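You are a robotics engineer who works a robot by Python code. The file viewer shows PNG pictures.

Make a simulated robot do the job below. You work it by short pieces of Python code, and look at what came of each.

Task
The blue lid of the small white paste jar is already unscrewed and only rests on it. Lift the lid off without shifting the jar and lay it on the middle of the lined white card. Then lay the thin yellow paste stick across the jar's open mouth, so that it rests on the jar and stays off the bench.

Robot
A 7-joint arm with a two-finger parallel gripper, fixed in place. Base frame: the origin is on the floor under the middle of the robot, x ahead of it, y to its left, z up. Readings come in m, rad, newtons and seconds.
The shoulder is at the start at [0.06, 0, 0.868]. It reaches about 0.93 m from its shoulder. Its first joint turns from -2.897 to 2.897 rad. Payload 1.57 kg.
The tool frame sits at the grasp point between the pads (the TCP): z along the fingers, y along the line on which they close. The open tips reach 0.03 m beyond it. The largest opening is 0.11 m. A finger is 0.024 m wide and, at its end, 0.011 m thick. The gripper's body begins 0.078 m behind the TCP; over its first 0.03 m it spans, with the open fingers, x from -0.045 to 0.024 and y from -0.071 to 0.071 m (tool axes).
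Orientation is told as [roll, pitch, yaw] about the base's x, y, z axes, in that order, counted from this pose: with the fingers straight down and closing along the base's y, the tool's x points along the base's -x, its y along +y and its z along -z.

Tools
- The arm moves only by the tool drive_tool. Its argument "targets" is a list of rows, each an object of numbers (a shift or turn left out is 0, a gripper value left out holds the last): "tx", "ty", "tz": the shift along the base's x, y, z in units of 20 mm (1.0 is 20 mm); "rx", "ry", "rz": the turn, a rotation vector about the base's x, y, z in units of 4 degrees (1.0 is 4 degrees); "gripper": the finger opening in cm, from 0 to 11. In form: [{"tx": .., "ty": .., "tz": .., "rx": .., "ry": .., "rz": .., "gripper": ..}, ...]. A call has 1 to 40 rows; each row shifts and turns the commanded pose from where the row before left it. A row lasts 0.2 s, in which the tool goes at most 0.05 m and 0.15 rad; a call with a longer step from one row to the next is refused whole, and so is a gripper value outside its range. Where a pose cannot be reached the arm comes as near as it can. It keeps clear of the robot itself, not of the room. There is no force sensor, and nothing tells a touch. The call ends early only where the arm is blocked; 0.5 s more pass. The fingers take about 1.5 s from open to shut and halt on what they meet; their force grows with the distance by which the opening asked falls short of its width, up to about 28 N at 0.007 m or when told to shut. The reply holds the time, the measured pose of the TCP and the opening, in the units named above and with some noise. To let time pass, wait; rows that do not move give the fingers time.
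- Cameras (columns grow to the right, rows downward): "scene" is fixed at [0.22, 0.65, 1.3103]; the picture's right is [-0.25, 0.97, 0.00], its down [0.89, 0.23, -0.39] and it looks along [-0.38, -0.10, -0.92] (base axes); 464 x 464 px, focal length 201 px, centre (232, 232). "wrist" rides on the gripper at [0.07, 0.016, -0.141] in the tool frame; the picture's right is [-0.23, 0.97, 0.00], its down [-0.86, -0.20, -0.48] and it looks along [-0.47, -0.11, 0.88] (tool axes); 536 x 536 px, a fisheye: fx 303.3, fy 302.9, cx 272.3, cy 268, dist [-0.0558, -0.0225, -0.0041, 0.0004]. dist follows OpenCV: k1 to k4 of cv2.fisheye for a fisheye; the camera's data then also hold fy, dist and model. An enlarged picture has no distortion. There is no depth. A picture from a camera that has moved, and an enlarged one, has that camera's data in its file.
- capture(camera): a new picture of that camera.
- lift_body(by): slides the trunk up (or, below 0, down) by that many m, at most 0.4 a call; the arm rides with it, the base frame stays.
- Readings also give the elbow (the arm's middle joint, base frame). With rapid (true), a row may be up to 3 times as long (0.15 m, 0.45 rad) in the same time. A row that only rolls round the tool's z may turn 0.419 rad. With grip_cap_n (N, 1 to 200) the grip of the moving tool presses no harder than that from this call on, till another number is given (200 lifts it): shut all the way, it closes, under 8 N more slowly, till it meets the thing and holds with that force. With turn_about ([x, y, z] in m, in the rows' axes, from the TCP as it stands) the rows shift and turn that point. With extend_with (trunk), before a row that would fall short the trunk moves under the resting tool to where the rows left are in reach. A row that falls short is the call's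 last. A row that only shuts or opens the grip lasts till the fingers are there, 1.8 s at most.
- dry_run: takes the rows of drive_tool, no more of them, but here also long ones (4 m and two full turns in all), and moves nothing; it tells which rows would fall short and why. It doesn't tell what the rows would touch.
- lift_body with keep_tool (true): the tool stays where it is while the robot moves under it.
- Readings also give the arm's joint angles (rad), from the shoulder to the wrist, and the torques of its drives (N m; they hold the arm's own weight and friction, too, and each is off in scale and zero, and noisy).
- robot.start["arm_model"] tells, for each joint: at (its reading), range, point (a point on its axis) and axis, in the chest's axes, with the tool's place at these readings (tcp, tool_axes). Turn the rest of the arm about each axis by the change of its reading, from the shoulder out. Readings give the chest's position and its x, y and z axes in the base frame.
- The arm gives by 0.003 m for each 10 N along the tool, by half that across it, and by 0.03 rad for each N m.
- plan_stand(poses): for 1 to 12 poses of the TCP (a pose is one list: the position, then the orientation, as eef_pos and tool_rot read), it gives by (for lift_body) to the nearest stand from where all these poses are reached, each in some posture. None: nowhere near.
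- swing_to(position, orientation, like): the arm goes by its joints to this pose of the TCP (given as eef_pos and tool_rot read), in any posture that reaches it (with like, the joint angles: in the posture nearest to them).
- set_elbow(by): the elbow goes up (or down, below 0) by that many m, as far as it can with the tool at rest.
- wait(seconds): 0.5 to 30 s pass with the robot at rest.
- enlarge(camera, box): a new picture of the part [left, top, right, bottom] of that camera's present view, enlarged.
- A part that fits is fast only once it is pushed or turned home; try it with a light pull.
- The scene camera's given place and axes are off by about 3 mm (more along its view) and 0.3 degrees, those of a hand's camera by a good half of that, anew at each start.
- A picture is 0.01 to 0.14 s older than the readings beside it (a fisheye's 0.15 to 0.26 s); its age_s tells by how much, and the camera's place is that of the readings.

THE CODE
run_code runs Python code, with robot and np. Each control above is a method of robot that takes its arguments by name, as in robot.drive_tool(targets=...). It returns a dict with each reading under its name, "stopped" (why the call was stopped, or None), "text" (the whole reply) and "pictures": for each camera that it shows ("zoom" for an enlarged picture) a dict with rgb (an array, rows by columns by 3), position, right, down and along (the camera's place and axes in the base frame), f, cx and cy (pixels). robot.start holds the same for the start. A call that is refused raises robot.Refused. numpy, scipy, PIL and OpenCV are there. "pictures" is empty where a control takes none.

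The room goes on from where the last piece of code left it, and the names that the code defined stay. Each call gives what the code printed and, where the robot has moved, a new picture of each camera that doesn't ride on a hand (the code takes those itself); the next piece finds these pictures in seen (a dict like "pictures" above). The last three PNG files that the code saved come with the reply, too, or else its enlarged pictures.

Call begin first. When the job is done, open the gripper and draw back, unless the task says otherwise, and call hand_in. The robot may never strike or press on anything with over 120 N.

Request:
begin()

```text
The code runs in /workdir/runs/start0.
time_s: 0.0
eef_pos: [-0.0283, 0.4431, 0.9746]
tool_rot: [0.001, 0.0, -0.001]
gripper_width: 0.1099
joint angles: [-1.768, 0.049, 0.206, 1.274, 0.003, 1.611, 1.766]
joint torques: [0.86, -18.63, -8.7, -11.98, -0.03, -0.03, -0.01]
elbow: [0.0426, 0.084, 1.1683]
trunk travel left (down, up): [-0.275, 0.315]
chest position: [-0.0003, -0.0, 0.8688]
chest axes: [[1.0, 0.0, 0.0], [0.0, 1.0, -0.0001], [0.0, 0.0001, 1.0]]
at 0 s; pictures: scene
```

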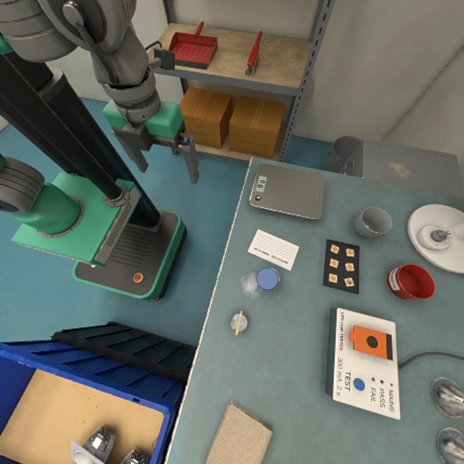

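```python
print({k:v for k,v in robot.start.items() if k not in('pictures',)})
p=robot.start['pictures']['scene']
print({k:v for k,v in p.items() if k!='rgb'})
from PIL import Image
r=robot.enlarge(camera='scene',box=[210,220,330,340])
print({k:v for k,v in r['pictures']['zoom'].items() if k!='rgb'})
Image.fromarray(r['pictures']['zoom']['rgb']).save('z1.png')
r=robot.capture(camera='wrist')
print({k:v for k,v in r['pictures']['wrist'].items() if k!='rgb'})
Image.fromarray(r['pictures']['wrist']['rgb']).save('w.png')
Image.fromarray(p['rgb']).resize((928,928),Image.LANCZOS).save('s.png')
```

```text
{'stopped': None, 'text': 'time_s: 0.0\neef_pos: [-0.0283, 0.4431, 0.9746]\ntool_rot: [0.001, 0.0, -0.001]\ngripper_width: 0.1099\njoint angles: [-1.768, 0.049, 0.206, 1.274, 0.003, 1.611, 1.766]\njoint torques: [0.86, -18.63, -8.7, -11.98, -0.03, -0.03, -0.01]\nelbow: [0.0426, 0.084, 1.1683]\ntrunk travel left (down, up): [-0.275, 0.315]\nchest position: [-0.0003, -0.0, 0.8688]\nchest axes: [[1.0, 0.0, 0.0], [0.0, 1.0, -0.0001], [0.0, 0.0001, 1.0]]', 'time_s': 0.0, 'eef_pos': [-0.0283, 0.4431, 0.9746], 'tool_rot': [0.001, 0.0, -0.001], 'gripper_width': 0.1099, 'joint angles': [-1.768, 0.049, 0.206, 1.274, 0.003, 1.611, 1.766], 'joint torques': [0.86, -18.63, -8.7, -11.98, -0.03, -0.03, -0.01], 'elbow': [0.0426, 0.084, 1.1683], 'trunk travel left (down, up)': [-0.275, 0.315], 'chest position': [-0.0003, -0.0, 0.8688], 'chest axes': [[1.0, 0.0, 0.0], [0.0, 1.0, -0.0001], [0.0, 0.0001, 1.0]], 'arm_model': {'at': [-1.76854, 0.04957, 0.20682, 1.27426, 0.00279, 1.61094, 1.76575], 'range': [[-2.86234, 2.86234], [-1.46608, 2.05949], [-0.45379, 1.65806], [0.03491, 2.56563], [-1.46608, 1.46608], [-2.00713, 2.00713], [-3.00197, 3.00197]], 'point': [[0.06, -0.0001, -0.164], [0.06, -0.0001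, 0.0001], [0.0585, 0.0075, 0.1563], [0.0437, 0.0815, 0.2982], [-0.0135, 0.367, 0.347], [-0.0285, 0.4428, 0.3501], [-0.0285, 0.4428, 0.2801]], 'axis': [[0.0, 0.0001, -1.0], [-0.9805, -0.1965, 0.0], [-0.9805, -0.1965, 0.0], [-0.9805, -0.1965, 0.0], [-0.0079, 0.0395, -0.9992], [-0.9811, -0.1937, 0.0001], [-0.0001, 0.0001, -1.0]], 'slides': [False, False, False, False, False, False, False], 'tcp': [-0.0285, 0.4428, 0.1071], 'tool_axes': [[-1.0, -0.0001, 0.0001], [-0.0001, 1.0, 0.0001], [-0.0001, 0.0001, -1.0]]}}
{'position': array([0.22  , 0.65  , 1.3103]), 'right': array([-0.2506,  0.9681,  0.    ]), 'down': array([ 0.8895,  0.2303, -0.3948]), 'along': array([-0.3822, -0.0989, -0.9188]), 'f': 200.6, 'cx': 232.0, 'cy': 232.0, 'age_s': 0.054}
{'position': array([0.22  , 0.65  , 1.3103]), 'right': array([-0.2506,  0.9681,  0.    ]), 'down': array([ 0.8895,  0.2303, -0.3948]), 'along': array([-0.3822, -0.0989, -0.9188]), 'f': 775.8, 'cx': 85.1, 'cy': 46.4, 'age_s': 0.054}
{'position': array([-0.0993,  0.4585,  1.1158]), 'right': array([ 2.261e-01,  9.741e-01, -5.000e-04]), 'down': array([ 0.8545, -0.1982,  0.4802]), 'along': array([ 0.4677, -0.1091, -0.8772]), 'f': 303.3, 'cx': 272.3, 'cy': 268.0, 'fy': 302.9, 'dist': array([-0.0558, -0.0225, -0.0041,  0.0004]), 'model': 'fisheye', 'age_s': 0.176}
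at 0 s; pictures: z1.png, w.png, s.png
```

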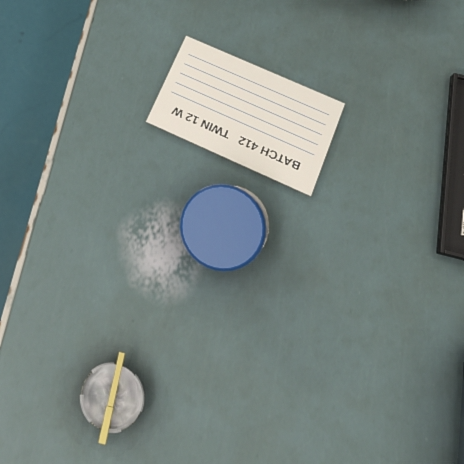

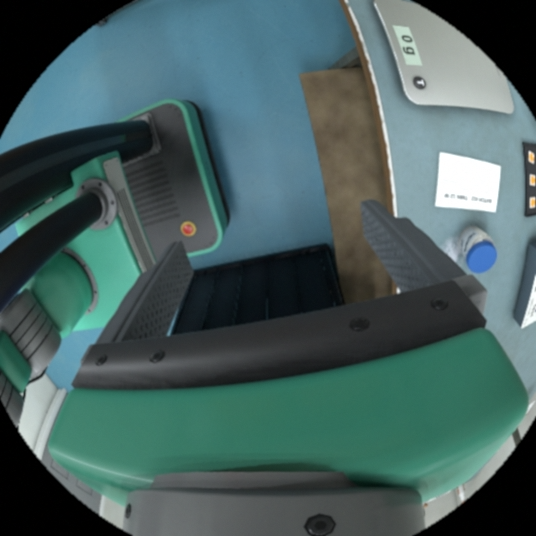

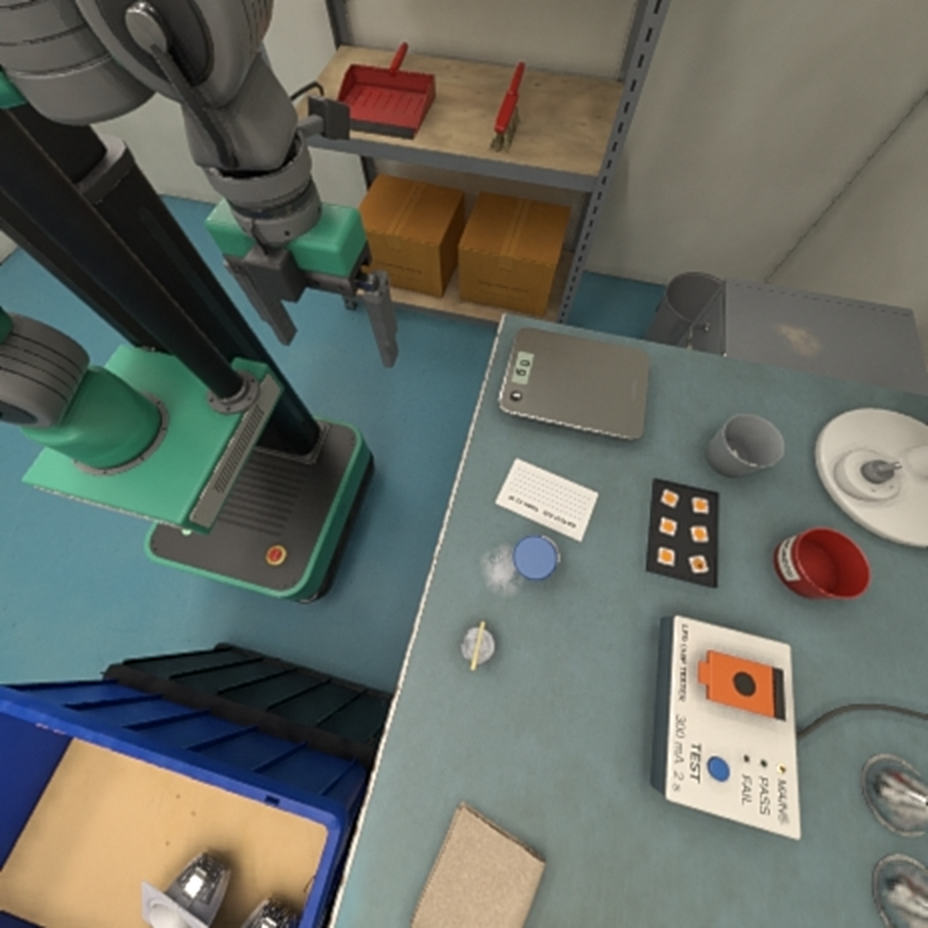

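```python
import cv2
from scipy.spatial.transform import Rotation as Rot
def ray(p,u,v):
    if p.get('model')=='fisheye':
        K=np.array([[p['f'],0,p['cx']],[0,p['fy'],p['cy']],[0,0,1.]])
        x,y=cv2.fisheye.undistortPoints(np.array([[[u,v]]],float),K,np.array(p['dist'],float))[0,0]
    else:
        x=(u-p['cx'])/p['f'];y=(v-p['cy'])/p.get('fy',p['f'])
    d=np.array(p['right'])*x+np.array(p['down'])*y+np.array(p['along'])
    return np.array(p['position']),d/np.linalg.norm(d)
def proj(p,X):
    X=np.atleast_2d(X)-np.array(p['position'])
    c=np.c_[X@p['right'],X@p['down'],X@p['along']]
    if p.get('model')=='fisheye':
        K=np.array([[p['f'],0,p['cx']],[0,p['fy'],p['cy']],[0,0,1.]])
        return cv2.fisheye.distortPoints((c[:,:2]/c[:,2:])[None].copy(),K,np.array(p['dist'],float))[0]
    return np.c_[p['cx']+p['f']*c[:,0]/c[:,2],p['cy']+p.get('fy',p['f'])*c[:,1]/c[:,2]]
def atz(p,u,v,z):
    o,d=ray(p,u,v);return o+d*(z-o[2])/d[2]
def tri(*obs):
    A=np.zeros((3,3));b=np.zeros(3);rs=[]
    for p,u,v in obs:
        o,d=ray(p,u,v);M=np.eye(3)-np.outer(d,d);A+=M;b+=M@o;rs.append((o,M))
    X=np.linalg.solve(A,b)
    return X,[round(float(np.linalg.norm(M@(X-o))),4) for o,M in rs]
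def save(p,n,s=1):
    im=Image.fromarray(p['rgb'])
    if s!=1: im=im.resize((int(im.width*s),int(im.height*s)),Image.LANCZOS)
    im.save(n)
def zoom(cam,box):
    return robot.enlarge(camera=cam,box=[int(b) for b in box])['pictures']['zoom']
def cap(cam): return robot.capture(camera=cam)['pictures'][cam]
np.set_printoptions(precision=4,suppress=True)
Z1=zoom('scene',[210,220,330,340])
W0=cap('wrist')
WZ0=zoom('wrist',[420,140,536,290])
print({k:v for k,v in WZ0.items() if k!='rgb'},WZ0['rgb'].shape)
save(WZ0,'a.png',1.5)
print(tri((Z1,224,227),(W0,482,257)))
print(tri((Z1,186,36),(W0,440,152)),tri((Z1,345,103),(W0,501,166)),tri((Z1,311,195),(W0,496,212)),tri((Z1,146,122),(W0,435,206)))
Z2=zoom('scene',[220,302,260,342]);save(Z2,'b.png')
Z3=zoom('scene',[238,252,298,312]);save(Z3,'c.png')
```

```text
{'position': array([-0.0993,  0.4585,  1.1158]), 'right': array([ 0.2261,  0.9741, -0.0005]), 'down': array([ 0.8545, -0.1982,  0.4802]), 'along': array([ 0.4677, -0.1091, -0.8772]), 'f': 479.0, 'cx': -259.0, 'cy': 433.8, 'age_s': 0.176} (536, 536, 3)
(array([0.1119, 0.7126, 0.8116]), [0.0008, 0.0008])
(array([-0.0319,  0.6636,  0.7698]), [0.0008, 0.0008]) (array([-0.0077,  0.7872,  0.7706]), [0.001, 0.001]) (array([0.0661, 0.7726, 0.7711]), [0.0007, 0.0007]) (array([0.0422, 0.6492, 0.769 ]), [0.0007, 0.0007])
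at 0 s; pictures: a.png, b.png, c.png
```

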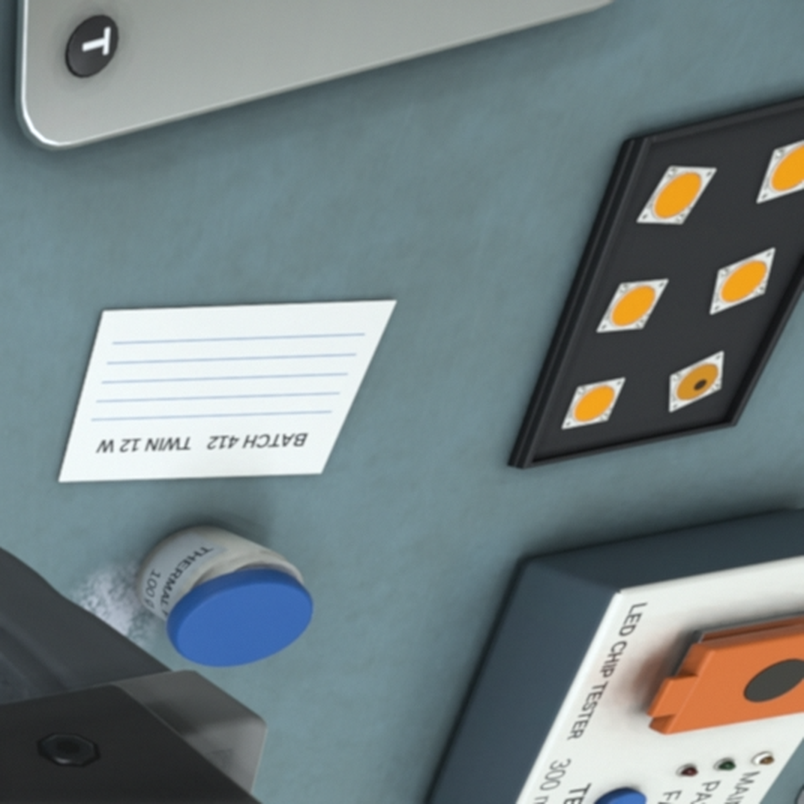

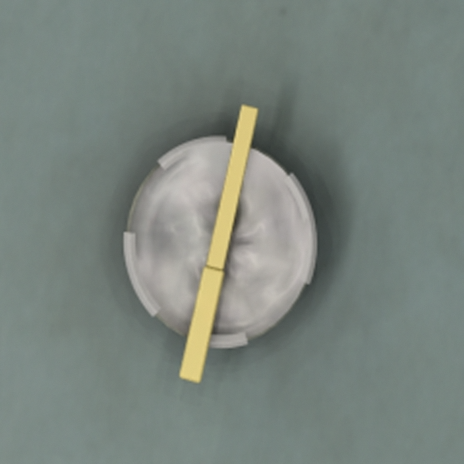

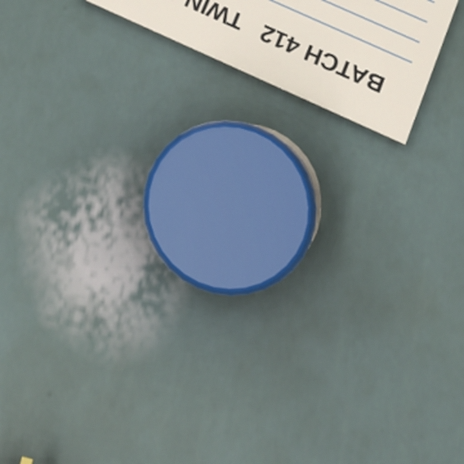

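```python
R0=np.diag([-1.,1,-1])
def Rof(rpy): return Rot.from_euler('xyz',rpy).as_matrix()@R0
def rpyof(R): return Rot.from_matrix(R@R0.T).as_euler('xyz')
def RT(yaw,tilt): # tilt about the closing axis, fingers pointing away from the camera side
    return Rof([0,-np.radians(tilt),np.radians(yaw)])
print(RT(90,20)[:,2],RT(0,20)[:,2])
print(atz(Z2,249,106,0.785),atz(Z2,190,381,0.785),atz(Z2,221,241,0.785))
for t in (0,10,15,20,25,30):
    ps=[[0.112,0.713,0.835,*rpyof(RT(88,t))],[0.112,0.713,0.88,*rpyof(RT(88,t))],[0.017,0.718,0.80,*rpyof(RT(88,t))]]
    a=robot.plan_stand(poses=[list(map(float,p)) for p in ps])
    b=robot.plan_stand(poses=[list(map(float,[0.22,0.665,0.81,*rpyof(RT(0,t))]))])
    print(t,a['text'],'|',b['text'])
```

```text
[ 0.      0.342  -0.9397] [ 0.342   0.     -0.9397]
[0.1989 0.6684 0.785 ] [0.252  0.6689 0.785 ] [0.2255 0.6688 0.785 ]
0 by: None | by: None
10 by: None | by: None
15 by: None | by: None
20 by: 0.2 | by: None
25 by: 0.2 | by: None
30 by: 0.2 | by: None
at 0 s; pictures: scene
```

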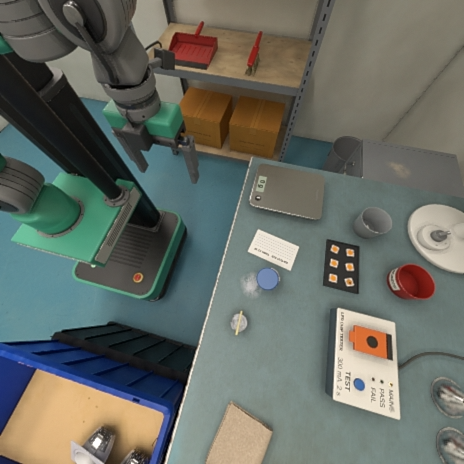

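```python
S={}
def upd(r):
    S['r']=r;S['p']=np.array(r['eef_pos']);S['R']=Rof(r['tool_rot'])
    return r
def show(r):
    print('t',r['time_s'],'p',r['eef_pos'],'rpy',np.degrees(r['tool_rot']).round(1),'g',r['gripper_width'],'q',r['joint angles'],'chest',r['chest position'][2],'elbow',r['elbow'],'stop',r['stopped'])
def rows_to(p,R,p0=None,Rs=None,step=0.03,ang=0.1,g=None):
    p0=S['p'] if p0 is None else np.array(p0);Rs=S['R'] if Rs is None else Rs
    d=np.array(p)-p0;w=Rot.from_matrix(R@Rs.T).as_rotvec()
    n=int(max(1,np.ceil(np.linalg.norm(d)/step),np.ceil(np.linalg.norm(w)/ang)))
    d=d/n/0.02;w=np.degrees(w)/n/4
    row=dict(tx=float(d[0]),ty=float(d[1]),tz=float(d[2]),rx=float(w[0]),ry=float(w[1]),rz=float(w[2]))
    if g is not None: row['gripper']=g
    return [dict(row) for i in range(n)]
r=upd(robot.lift_body(by=0.19,keep_tool=True));show(r)
print(robot.dry_run(targets=rows_to([0.15,0.62,0.92],RT(88,25)))['text'])
for yaw,t in((0,0),(76,10),(76,15),(76,20),(45,20),(30,25)):
    print(yaw,t,robot.plan_stand(poses=[list(map(float,[0.225,0.668,0.81,*rpyof(RT(yaw,t))]))])['text'])
```

```text
t 3.5 p [-0.0287, 0.4449, 0.9751] rpy [ 0.   0.  -0.1] g 0.1099 q [-1.768, 0.037, 0.368, 1.604, -0.002, 1.133, 1.768] chest 1.0555 elbow [0.0404, 0.0998, 1.3425] stop None
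every row is in reach
0 0 by: None
76 10 by: 0.0
76 15 by: 0.0
76 20 by: 0.0
45 20 by: 0.0
30 25 by: 0.0
at 4 s; pictures: scene
```

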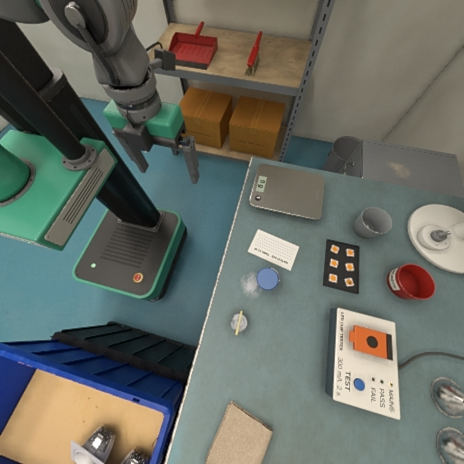

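```python
def go(p,R=None,step=0.03,ang=0.1,g=None,quiet=False,**kw):
    R=S['R'] if R is None else R
    rows=rows_to(p,R,step=step,ang=ang,g=g)
    while rows:
        r=upd(robot.drive_tool(targets=rows[:40],**kw));rows=rows[40:]
        if r['stopped']: break
    if not quiet: show(r)
    return r
go([0.16,0.66,0.91],RT(88,22))
robot.wait(seconds=0.5)
W1=cap('wrist');save(W1,'w.png',1.6)
print(W1['position'])
```

```text
t 7.2 p [0.1589, 0.6561, 0.9103] rpy [  0.1 -21.8  88.4] g 0.1099 q [-1.391, 0.545, 0.326, 1.145, -0.079, 0.747, -0.086] chest 1.0553 elbow [0.1001, 0.2204, 1.2607] stop None
[0.1381 0.538  1.0148]
at 8 s; pictures: scene, w.png
```

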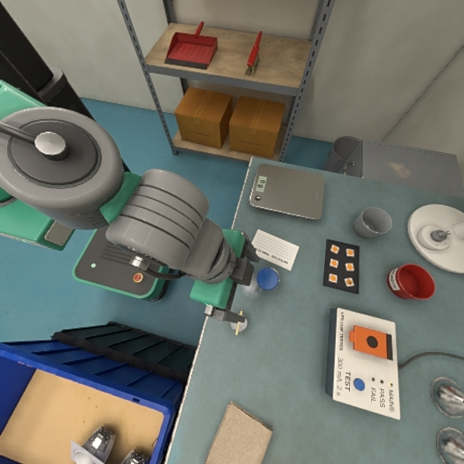

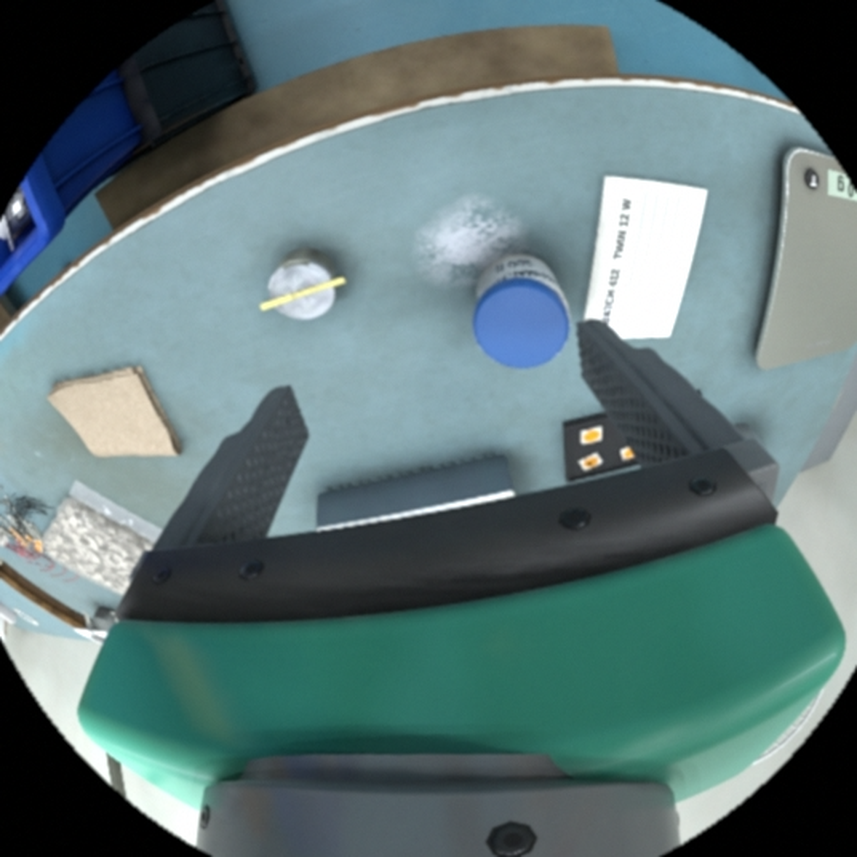

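```python
A1=zoom('wrist',[150,140,230,220]);save(A1,'a.png',1.5)
B1=zoom('wrist',[280,145,370,235]);save(B1,'b.png',1.5)
C1=zoom('wrist',[340,95,470,225]);save(C1,'c.png',1.5)
show(upd(robot.wait(seconds=0.5)))
for p in (A1,B1,C1): print({k:v for k,v in p.items() if k!='rgb'})
```

```text
t 8.2 p [0.1597, 0.6561, 0.9094] rpy [  0.1 -21.9  88.1] g 0.1099 q [-1.391, 0.543, 0.326, 1.147, -0.077, 0.745, -0.084] chest 1.0553 elbow [0.1001, 0.2204, 1.2607] stop None
{'position': array([0.1381, 0.538 , 1.0148]), 'right': array([-0.9667,  0.2406,  0.0869]), 'down': array([0.22  , 0.6087, 0.7623]), 'along': array([ 0.1305,  0.7561, -0.6413]), 'f': 1617.5, 'cx': 762.7, 'cy': 796.7, 'age_s': 0.168}
{'position': array([0.1381, 0.538 , 1.0148]), 'right': array([-0.9667,  0.2406,  0.0869]), 'down': array([0.22  , 0.6087, 0.7623]), 'along': array([ 0.1305,  0.7561, -0.6413]), 'f': 1544.2, 'cx': -31.3, 'cy': 705.0, 'age_s': 0.168}
{'position': array([0.1381, 0.538 , 1.0148]), 'right': array([-0.9667,  0.2406,  0.0869]), 'down': array([0.22  , 0.6087, 0.7623]), 'along': array([ 0.1305,  0.7561, -0.6413]), 'f': 689.5, 'cx': -158.6, 'cy': 622.3, 'age_s': 0.168}
at 8 s; pictures: scene, a.png, b.png, c.png
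```

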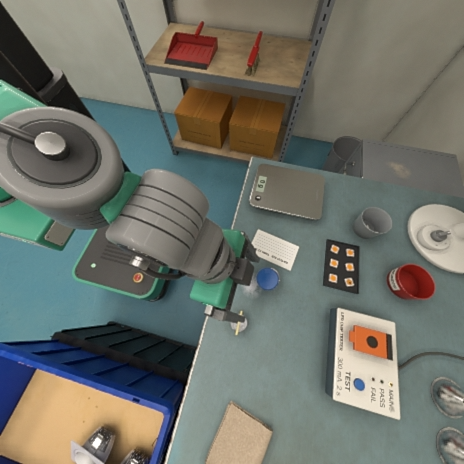

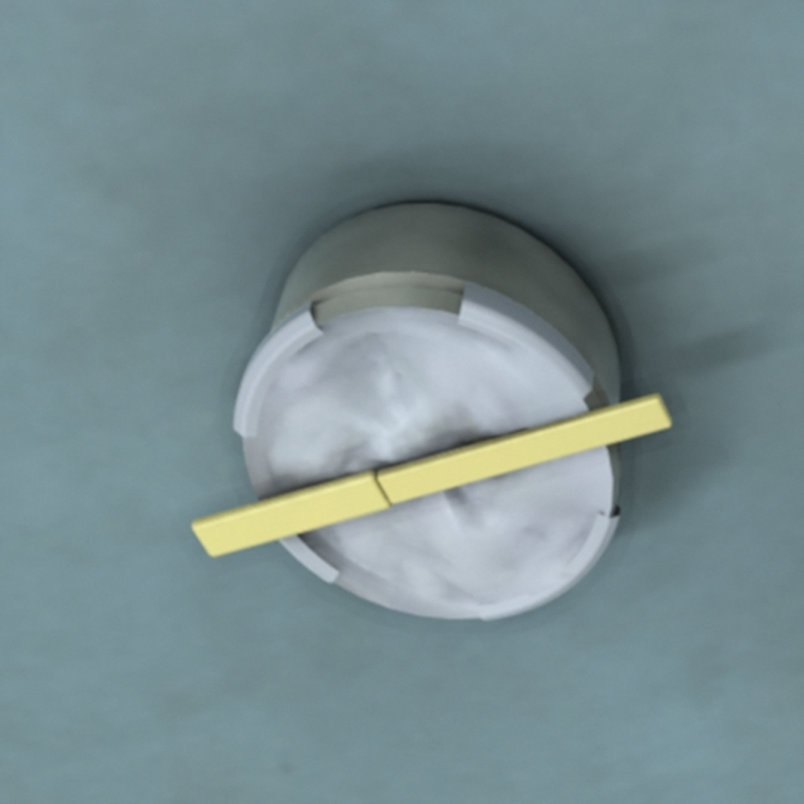

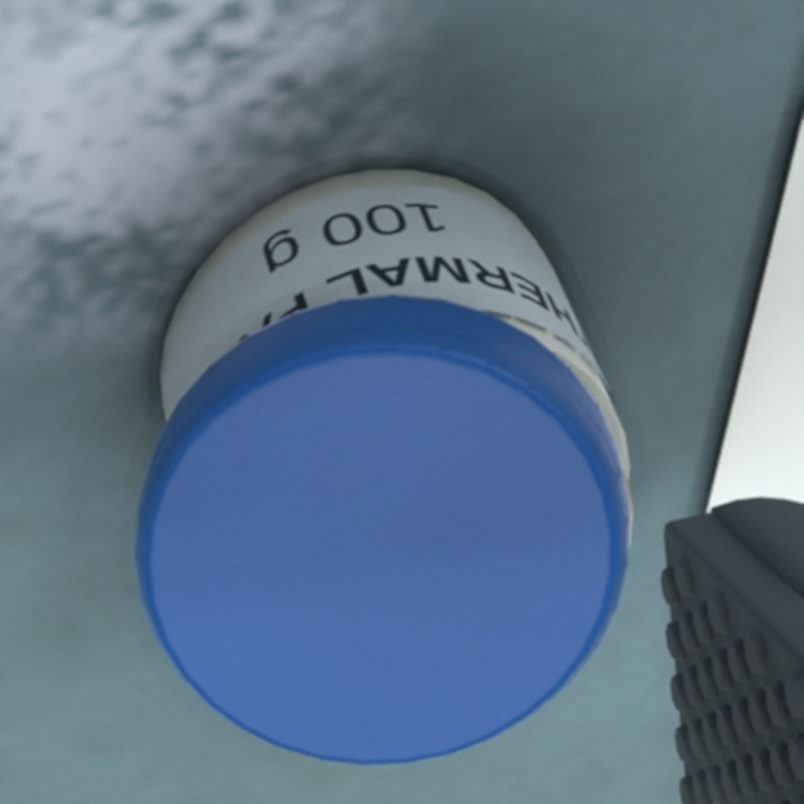

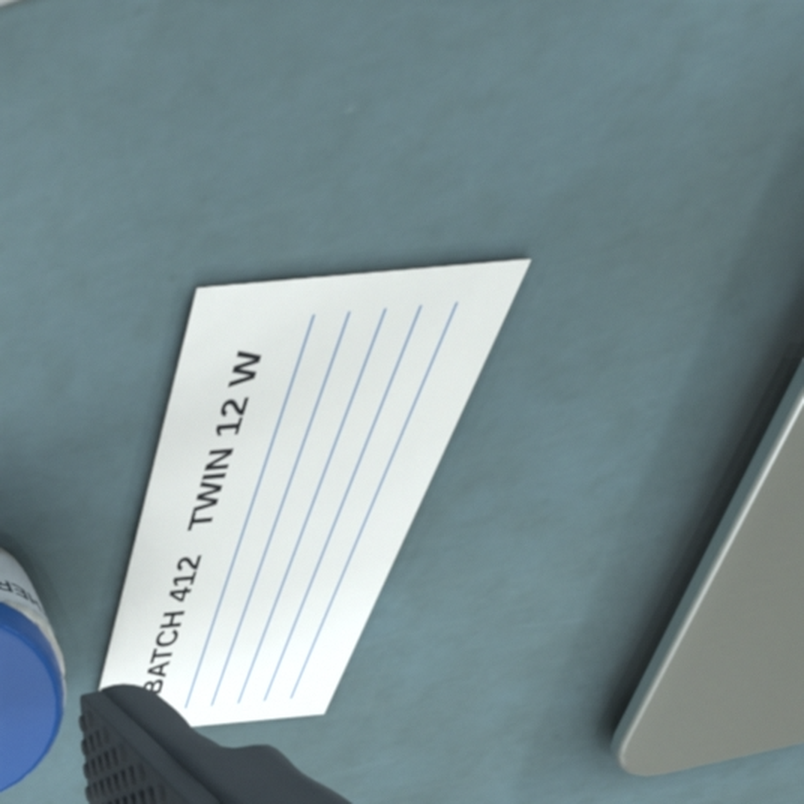

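```python
s=1.5
print('stick -x end',tri((Z2,250,106.5),(A1,665/s,411/s)))
print('stick +x end',tri((Z2,190,380),(A1,202/s,541/s)))
print('stick joint',tri((Z2,215,268),(A1,383/s,488/s)))
print('card',tri((Z1,186,36),(C1,531/s,259/s)),tri((Z1,146,122),(C1,197/s,288/s)),tri((Z1,345,103),(C1,325/s,714/s)))
print('lid',tri((Z3,228,207),(B1,381/s,555/s)))
go([0.165,0.64,0.86],RT(88,45))
robot.wait(seconds=0.7)
W2=cap('wrist');save(W2,'w.png',1.6)
print(W2['position'])
```

```text
stick -x end (array([0.2001, 0.6679, 0.7865]), [0.0013, 0.0013])
stick +x end (array([0.2527, 0.6679, 0.7868]), [0.0013, 0.0013])
stick joint (array([0.2318, 0.6679, 0.7863]), [0.0014, 0.0014])
card (array([-0.0354,  0.6647,  0.7616]), [0.0009, 0.0009]) (array([0.0403, 0.6498, 0.7617]), [0.0009, 0.0009]) (array([-0.0101,  0.7898,  0.7639]), [0.0012, 0.0012])
lid (array([0.1122, 0.7123, 0.809 ]), [0.0009, 0.0009])
t 9.6 p [0.164, 0.6415, 0.86] rpy [ -0.3 -45.1  88.1] g 0.1099 q [-1.346, 0.328, 0.569, 1.478, -0.129, -0.014, -0.138] chest 1.0553 elbow [0.1024, 0.1898, 1.272] stop None
[0.1412 0.4911 0.9084]
at 10 s; pictures: scene, w.png
```

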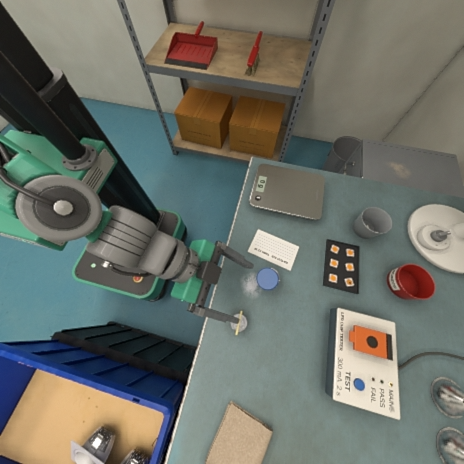

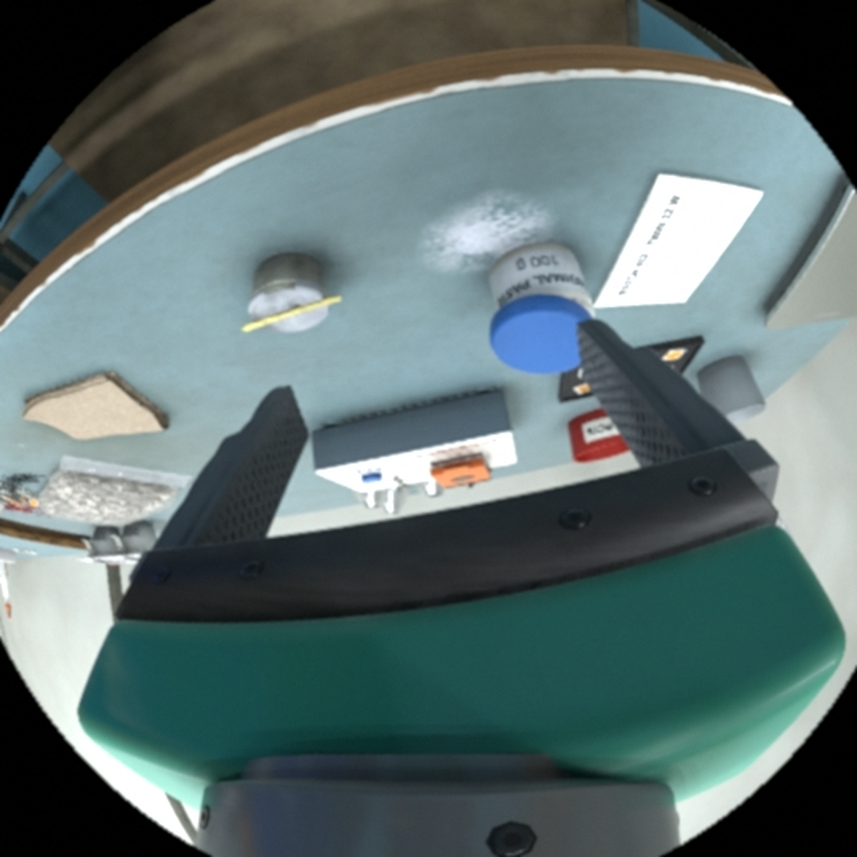

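```python
A2=zoom('wrist',[143,145,223,225]);save(A2,'a.png',1.5)
B2=zoom('wrist',[292,143,387,238]);save(B2,'b.png',1.5)
C2=zoom('wrist',[360,85,485,210]);save(C2,'c.png',1.5)
for p in (A2,B2,C2): print({k:v for k,v in p.items() if k!='rgb'})
```

```text
{'position': array([0.1412, 0.4911, 0.9084]), 'right': array([-0.9679,  0.1975,  0.1554]), 'down': array([0.2042, 0.2584, 0.9442]), 'along': array([ 0.1464,  0.9456, -0.2905]), 'f': 1608.5, 'cx': 801.9, 'cy': 765.9, 'age_s': 0.171}
{'position': array([0.1412, 0.4911, 0.9084]), 'right': array([-0.9679,  0.1975,  0.1554]), 'down': array([0.2042, 0.2584, 0.9442]), 'along': array([ 0.1464,  0.9456, -0.2905]), 'f': 1431.8, 'cx': -89.9, 'cy': 678.7, 'age_s': 0.171}
{'position': array([0.1412, 0.4911, 0.9084]), 'right': array([-0.9679,  0.1975,  0.1554]), 'down': array([0.2042, 0.2584, 0.9442]), 'along': array([ 0.1464,  0.9456, -0.2905]), 'f': 591.7, 'cx': -179.9, 'cy': 635.5, 'age_s': 0.171}
at 10 s; pictures: a.png, b.png, c.png
```

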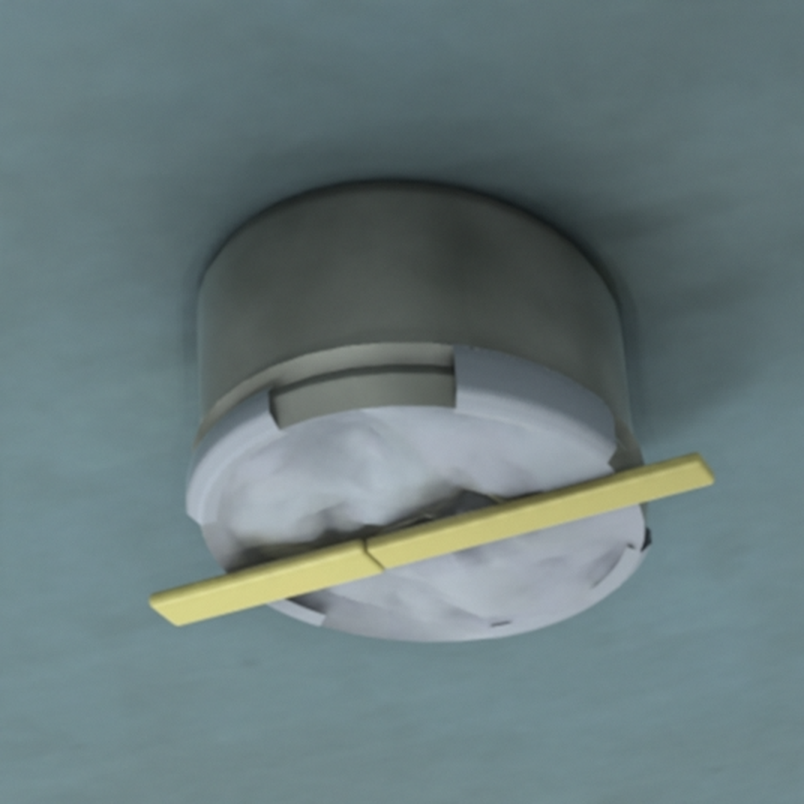

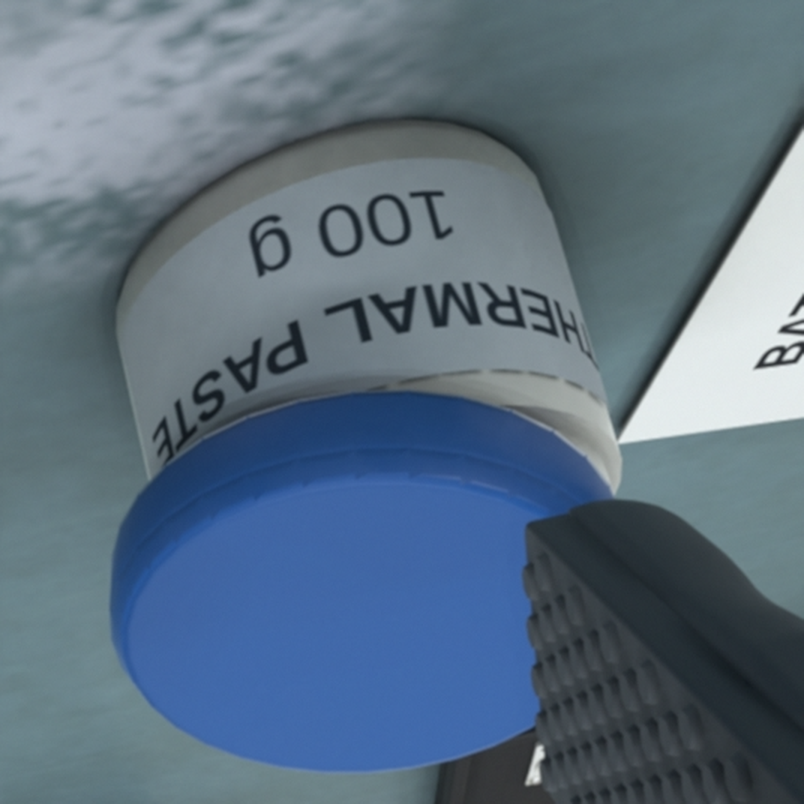

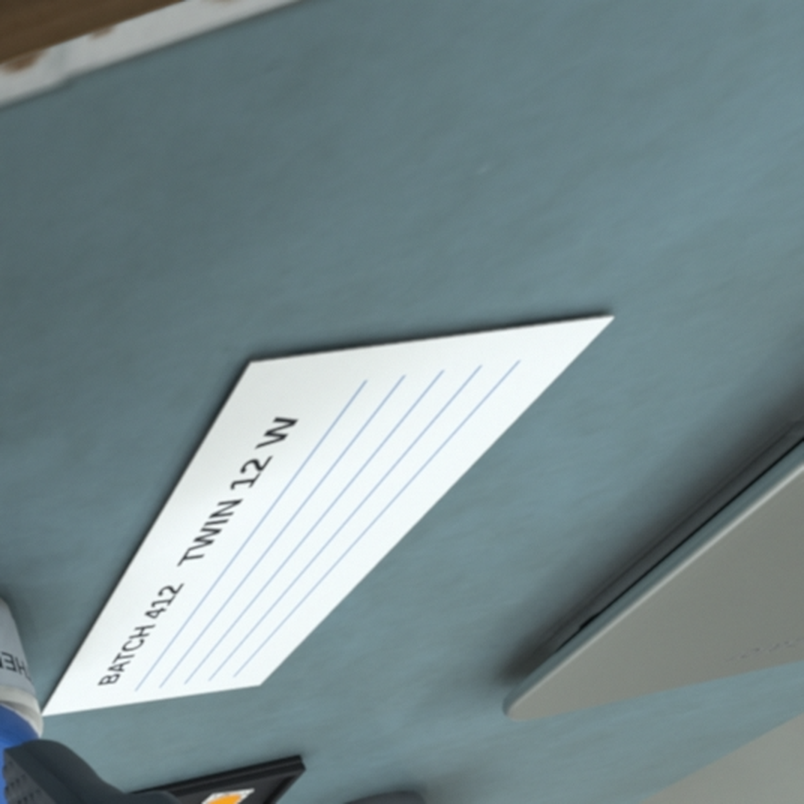

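```python
def settle(n=4):
    P=[];Rs=[]
    for i in range(n):
        r=robot.wait(seconds=0.5);P.append(r['eef_pos']);Rs.append(Rof(r['tool_rot']))
    upd(r);S['p']=np.mean(P,0);S['R']=Rot.from_matrix(Rs).mean().as_matrix()
    return np.array(P),Rs
P,Rs=settle(8)
print(P,np.array([rpyof(R) for R in Rs]))
for i in range(3):
    r=robot.capture(camera='wrist');p=r['pictures']['wrist'];print(p['position'],p['along'],[k for k in r])
    rr=robot.wait(seconds=0.5);R=Rof(rr['tool_rot'])
    p=cap('wrist');print(R.T@(p['position']-rr['eef_pos']),R.T@p['right'],R.T@p['down'],R.T@p['along'])
```

```text
[[0.1638 0.6414 0.8595]
 [0.1638 0.6414 0.8595]
 [0.1638 0.6414 0.8595]
 [0.1638 0.6414 0.8595]
 [0.1638 0.6414 0.8595]
 [0.1638 0.6414 0.8595]
 [0.1638 0.6414 0.8595]
 [0.1638 0.6414 0.8595]] [[-0.006 -0.788  1.538]
 [-0.006 -0.788  1.538]
 [-0.006 -0.788  1.538]
 [-0.006 -0.788  1.538]
 [-0.006 -0.788  1.538]
 [-0.006 -0.788  1.538]
 [-0.006 -0.788  1.538]
 [-0.006 -0.788  1.538]]
[0.1412 0.4911 0.9085] [ 0.1464  0.9456 -0.2907] ['stopped', 'text', 'taken', 'pictures']
[ 0.0717  0.0168 -0.1417] [-0.2271  0.9739  0.0021] [-0.8563 -0.1986 -0.4767] [-0.4638 -0.11    0.8791]
[0.1412 0.4911 0.9085] [ 0.1464  0.9456 -0.2907] ['stopped', 'text', 'taken', 'pictures']
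[ 0.0717  0.0168 -0.1417] [-0.2271  0.9739  0.0021] [-0.8563 -0.1986 -0.4767] [-0.4638 -0.1101  0.8791]
[0.1412 0.4911 0.9085] [ 0.1465  0.9456 -0.2907] ['stopped', 'text', 'taken', 'pictures']
[ 0.0717  0.0168 -0.1417] [-0.2271  0.9739  0.0021] [-0.8563 -0.1986 -0.4767] [-0.4638 -0.11    0.8791]
at 16 s; pictures: scene
```

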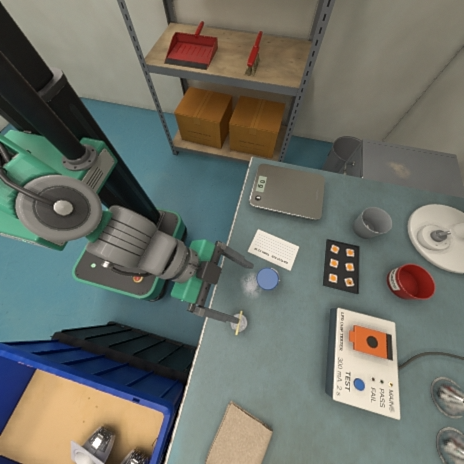

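```python
from scipy import ndimage as ndi
CARD=np.array([[-0.0354,0.6647,0.762],[-0.0105,0.7898,0.762],[0.065,0.775,0.762],[0.0403,0.6498,0.762]])
STK=np.array([[0.2001,0.6679,0.7865],[0.2527,0.6679,0.7868]])
LID=np.array([0.1122,0.7123,0.805])
def zoom_on(cam,full,pts,margin=8,minsz=0):
    uv=proj(full,pts);c=(uv.min(0)+uv.max(0))/2;h=max((uv.max(0)-uv.min(0)).max()/2+margin,minsz/2)
    N=full['rgb'].shape[0]
    c=np.clip(c,h,N-h)
    return zoom(cam,[c[0]-h,c[1]-h,c[0]+h,c[1]+h])
def boxpts(c,dx,dy,dz):
    return np.array([[c[0]+a*dx,c[1]+b*dy,c[2]+d*dz] for a in(-1,1) for b in(-1,1) for d in(-1,1)])
VIEWS=[]
def view(name):
    r=upd(robot.wait(seconds=1.0))
    W=cap('wrist');v=dict(name=name,W=W,p=S['p'].copy(),R=S['R'].copy(),q=r['joint angles'])
    for k,pts in (('card',CARD),('stick',boxpts([0.226,0.668,0.778],0.028,0.02,0.014)),('lid',boxpts([0.112,0.712,0.79],0.027,0.027,0.025))):
        try: v[k]=zoom_on('wrist',W,pts,margin=6)
        except Exception as e: print(name,k,e)
    VIEWS.append(v)
    print(name,S['R'].T@(W['position']-S['p']))
    return v
def sheet(ims,n,cols=3,sz=536):
    rows=(len(ims)+cols-1)//cols
    sh=Image.new('RGB',(cols*sz,rows*sz))
    for i,im in enumerate(ims):
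        a=im['rgb'] if isinstance(im,dict) else im
        sh.paste(Image.fromarray(a).resize((sz,sz),Image.LANCZOS),((i%cols)*sz,(i//cols)*sz))
    sh.save(n)
view('v45')
for nm,p,R in (('y45',[0.12,0.68,0.90],RT(50,25)),('y125',[0.11,0.68,0.90],RT(120,25))):
    print(robot.dry_run(targets=rows_to(p,R))['text'])
go([0.13,0.68,0.90],RT(50,25));v=view('y50')
sheet([v['W'],v['card'],v['stick'],v['lid']],'a.png',2)
go([0.12,0.68,0.90],RT(120,25));v=view('y120')
sheet([v['W'],v['card'],v['stick'],v['lid']],'b.png',2)
```

```text
v45 [ 0.0717  0.0168 -0.1417]
every row is in reach
every row is in reach
t 19.0 p [0.1319, 0.6803, 0.9009] rpy [  0.5 -24.9  49.7] g 0.1099 q [-1.607, 0.696, 0.284, 0.998, 0.403, 0.785, 0.398] chest 1.0553 elbow [0.0475, 0.2513, 1.2299] stop None
y50 [ 0.0711  0.0151 -0.141 ]
t 23.0 p [0.1205, 0.6805, 0.901] rpy [ -0.4 -24.8 119.9] g 0.1099 q [-1.335, 0.696, 0.286, 0.997, -0.414, 0.789, -0.407] chest 1.0553 elbow [0.1179, 0.2447, 1.2319] stop None
y120 [ 0.0716  0.0185 -0.1402]
at 24 s; pictures: scene, a.png, b.png
```

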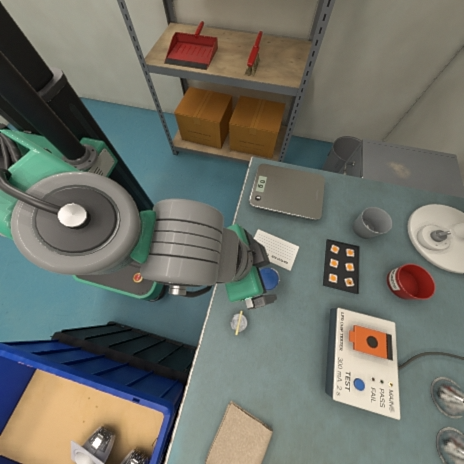

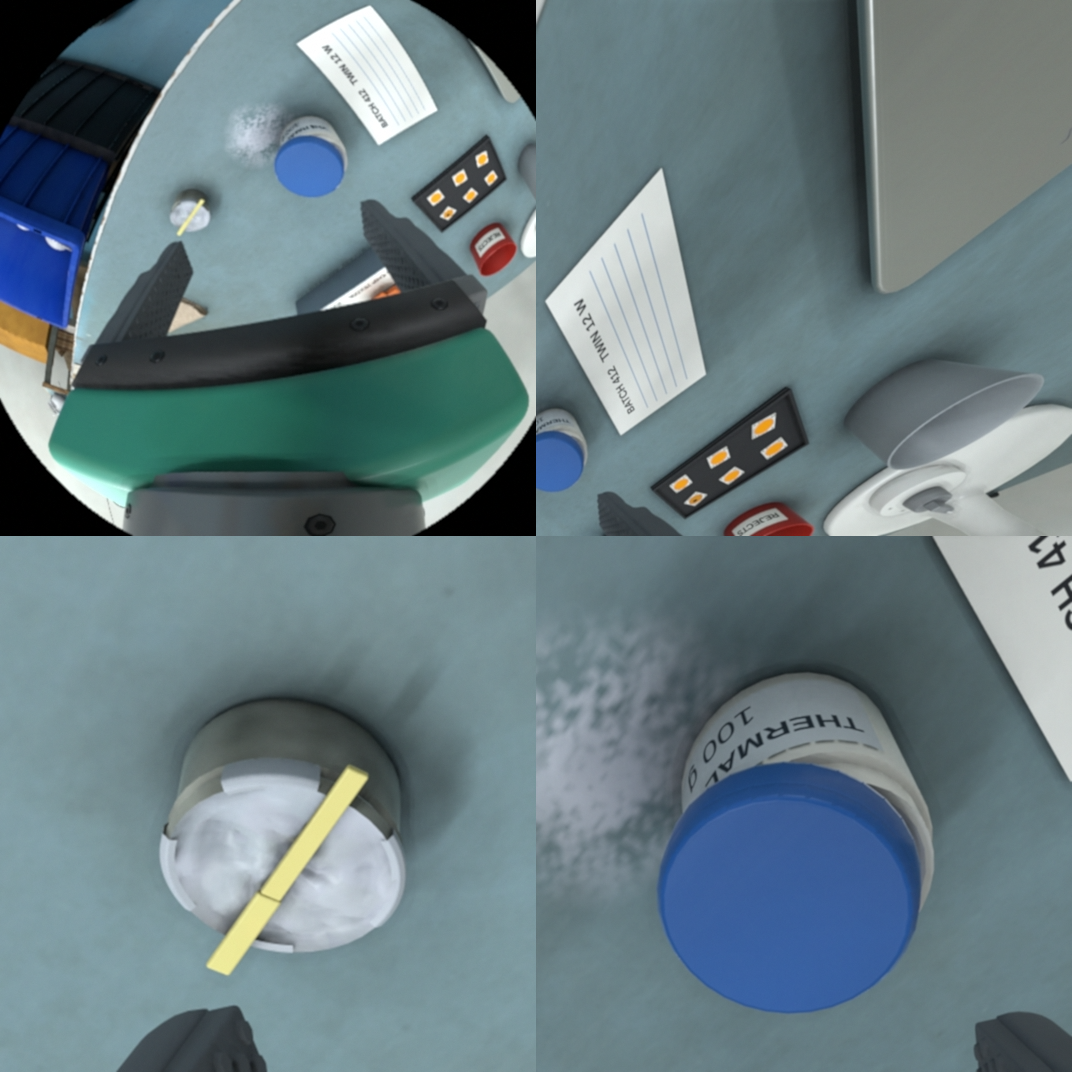

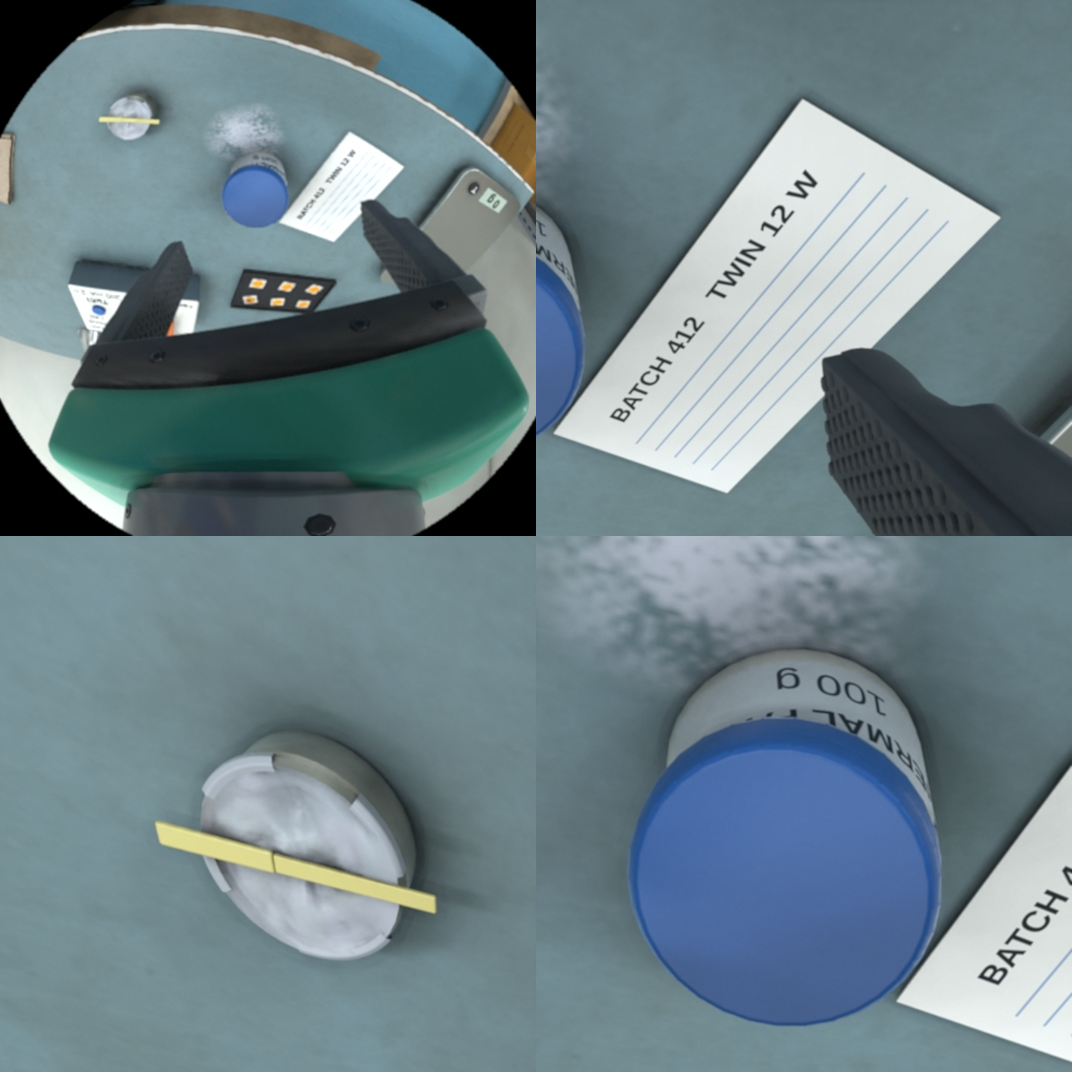

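```python
go([0.10,0.66,0.90],RT(15,20));v=view('y15')
sheet([v['W'],v['card'],v['stick'],v['lid']],'a.png',2)
go([0.13,0.70,0.89],RT(88,22));v=view('y88')
sheet([v['W'],v['card'],v['stick'],v['lid']],'b.png',2)
for v in VIEWS:
    W=v['W'];print(v['name'],v['R'].T@(W['position']-v['p']),v['R'].T@W['right'],v['R'].T@W['along'])
```

```text
t 28.5 p [0.101, 0.6594, 0.8992] rpy [ -0.1 -20.1  15.5] g 0.1099 q [-1.735, 1.133, -0.037, 0.681, 0.979, 1.148, 0.522] chest 1.0552 elbow [0.0119, 0.2953, 1.1598] stop None
y15 [ 0.0714  0.0138 -0.1409]
t 32.6 p [0.1312, 0.699, 0.8895] rpy [ -0.1 -21.9  87.8] g 0.1099 q [-1.457, 0.719, 0.298, 0.948, -0.038, 0.792, -0.042] chest 1.0553 elbow [0.0883, 0.2534, 1.2206] stop None
y88 [ 0.0706  0.018  -0.1413]
v45 [ 0.0717  0.0168 -0.1417] [-0.2271  0.9739  0.0021] [-0.4638 -0.11    0.8791]
y50 [ 0.0711  0.0151 -0.141 ] [-0.2289  0.9734 -0.0008] [-0.4661 -0.1088  0.878 ]
y120 [ 0.0716  0.0185 -0.1402] [-0.2284  0.9736  0.0009] [-0.4656 -0.1102  0.8781]
y15 [ 0.0714  0.0138 -0.1409] [-0.2271  0.9739 -0.0015] [-0.4669 -0.1074  0.8778]
y88 [ 0.0706  0.018  -0.1413] [-0.2257  0.9742 -0.0018] [-0.466  -0.1064  0.8784]
at 34 s; pictures: scene, a.png, b.png
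```

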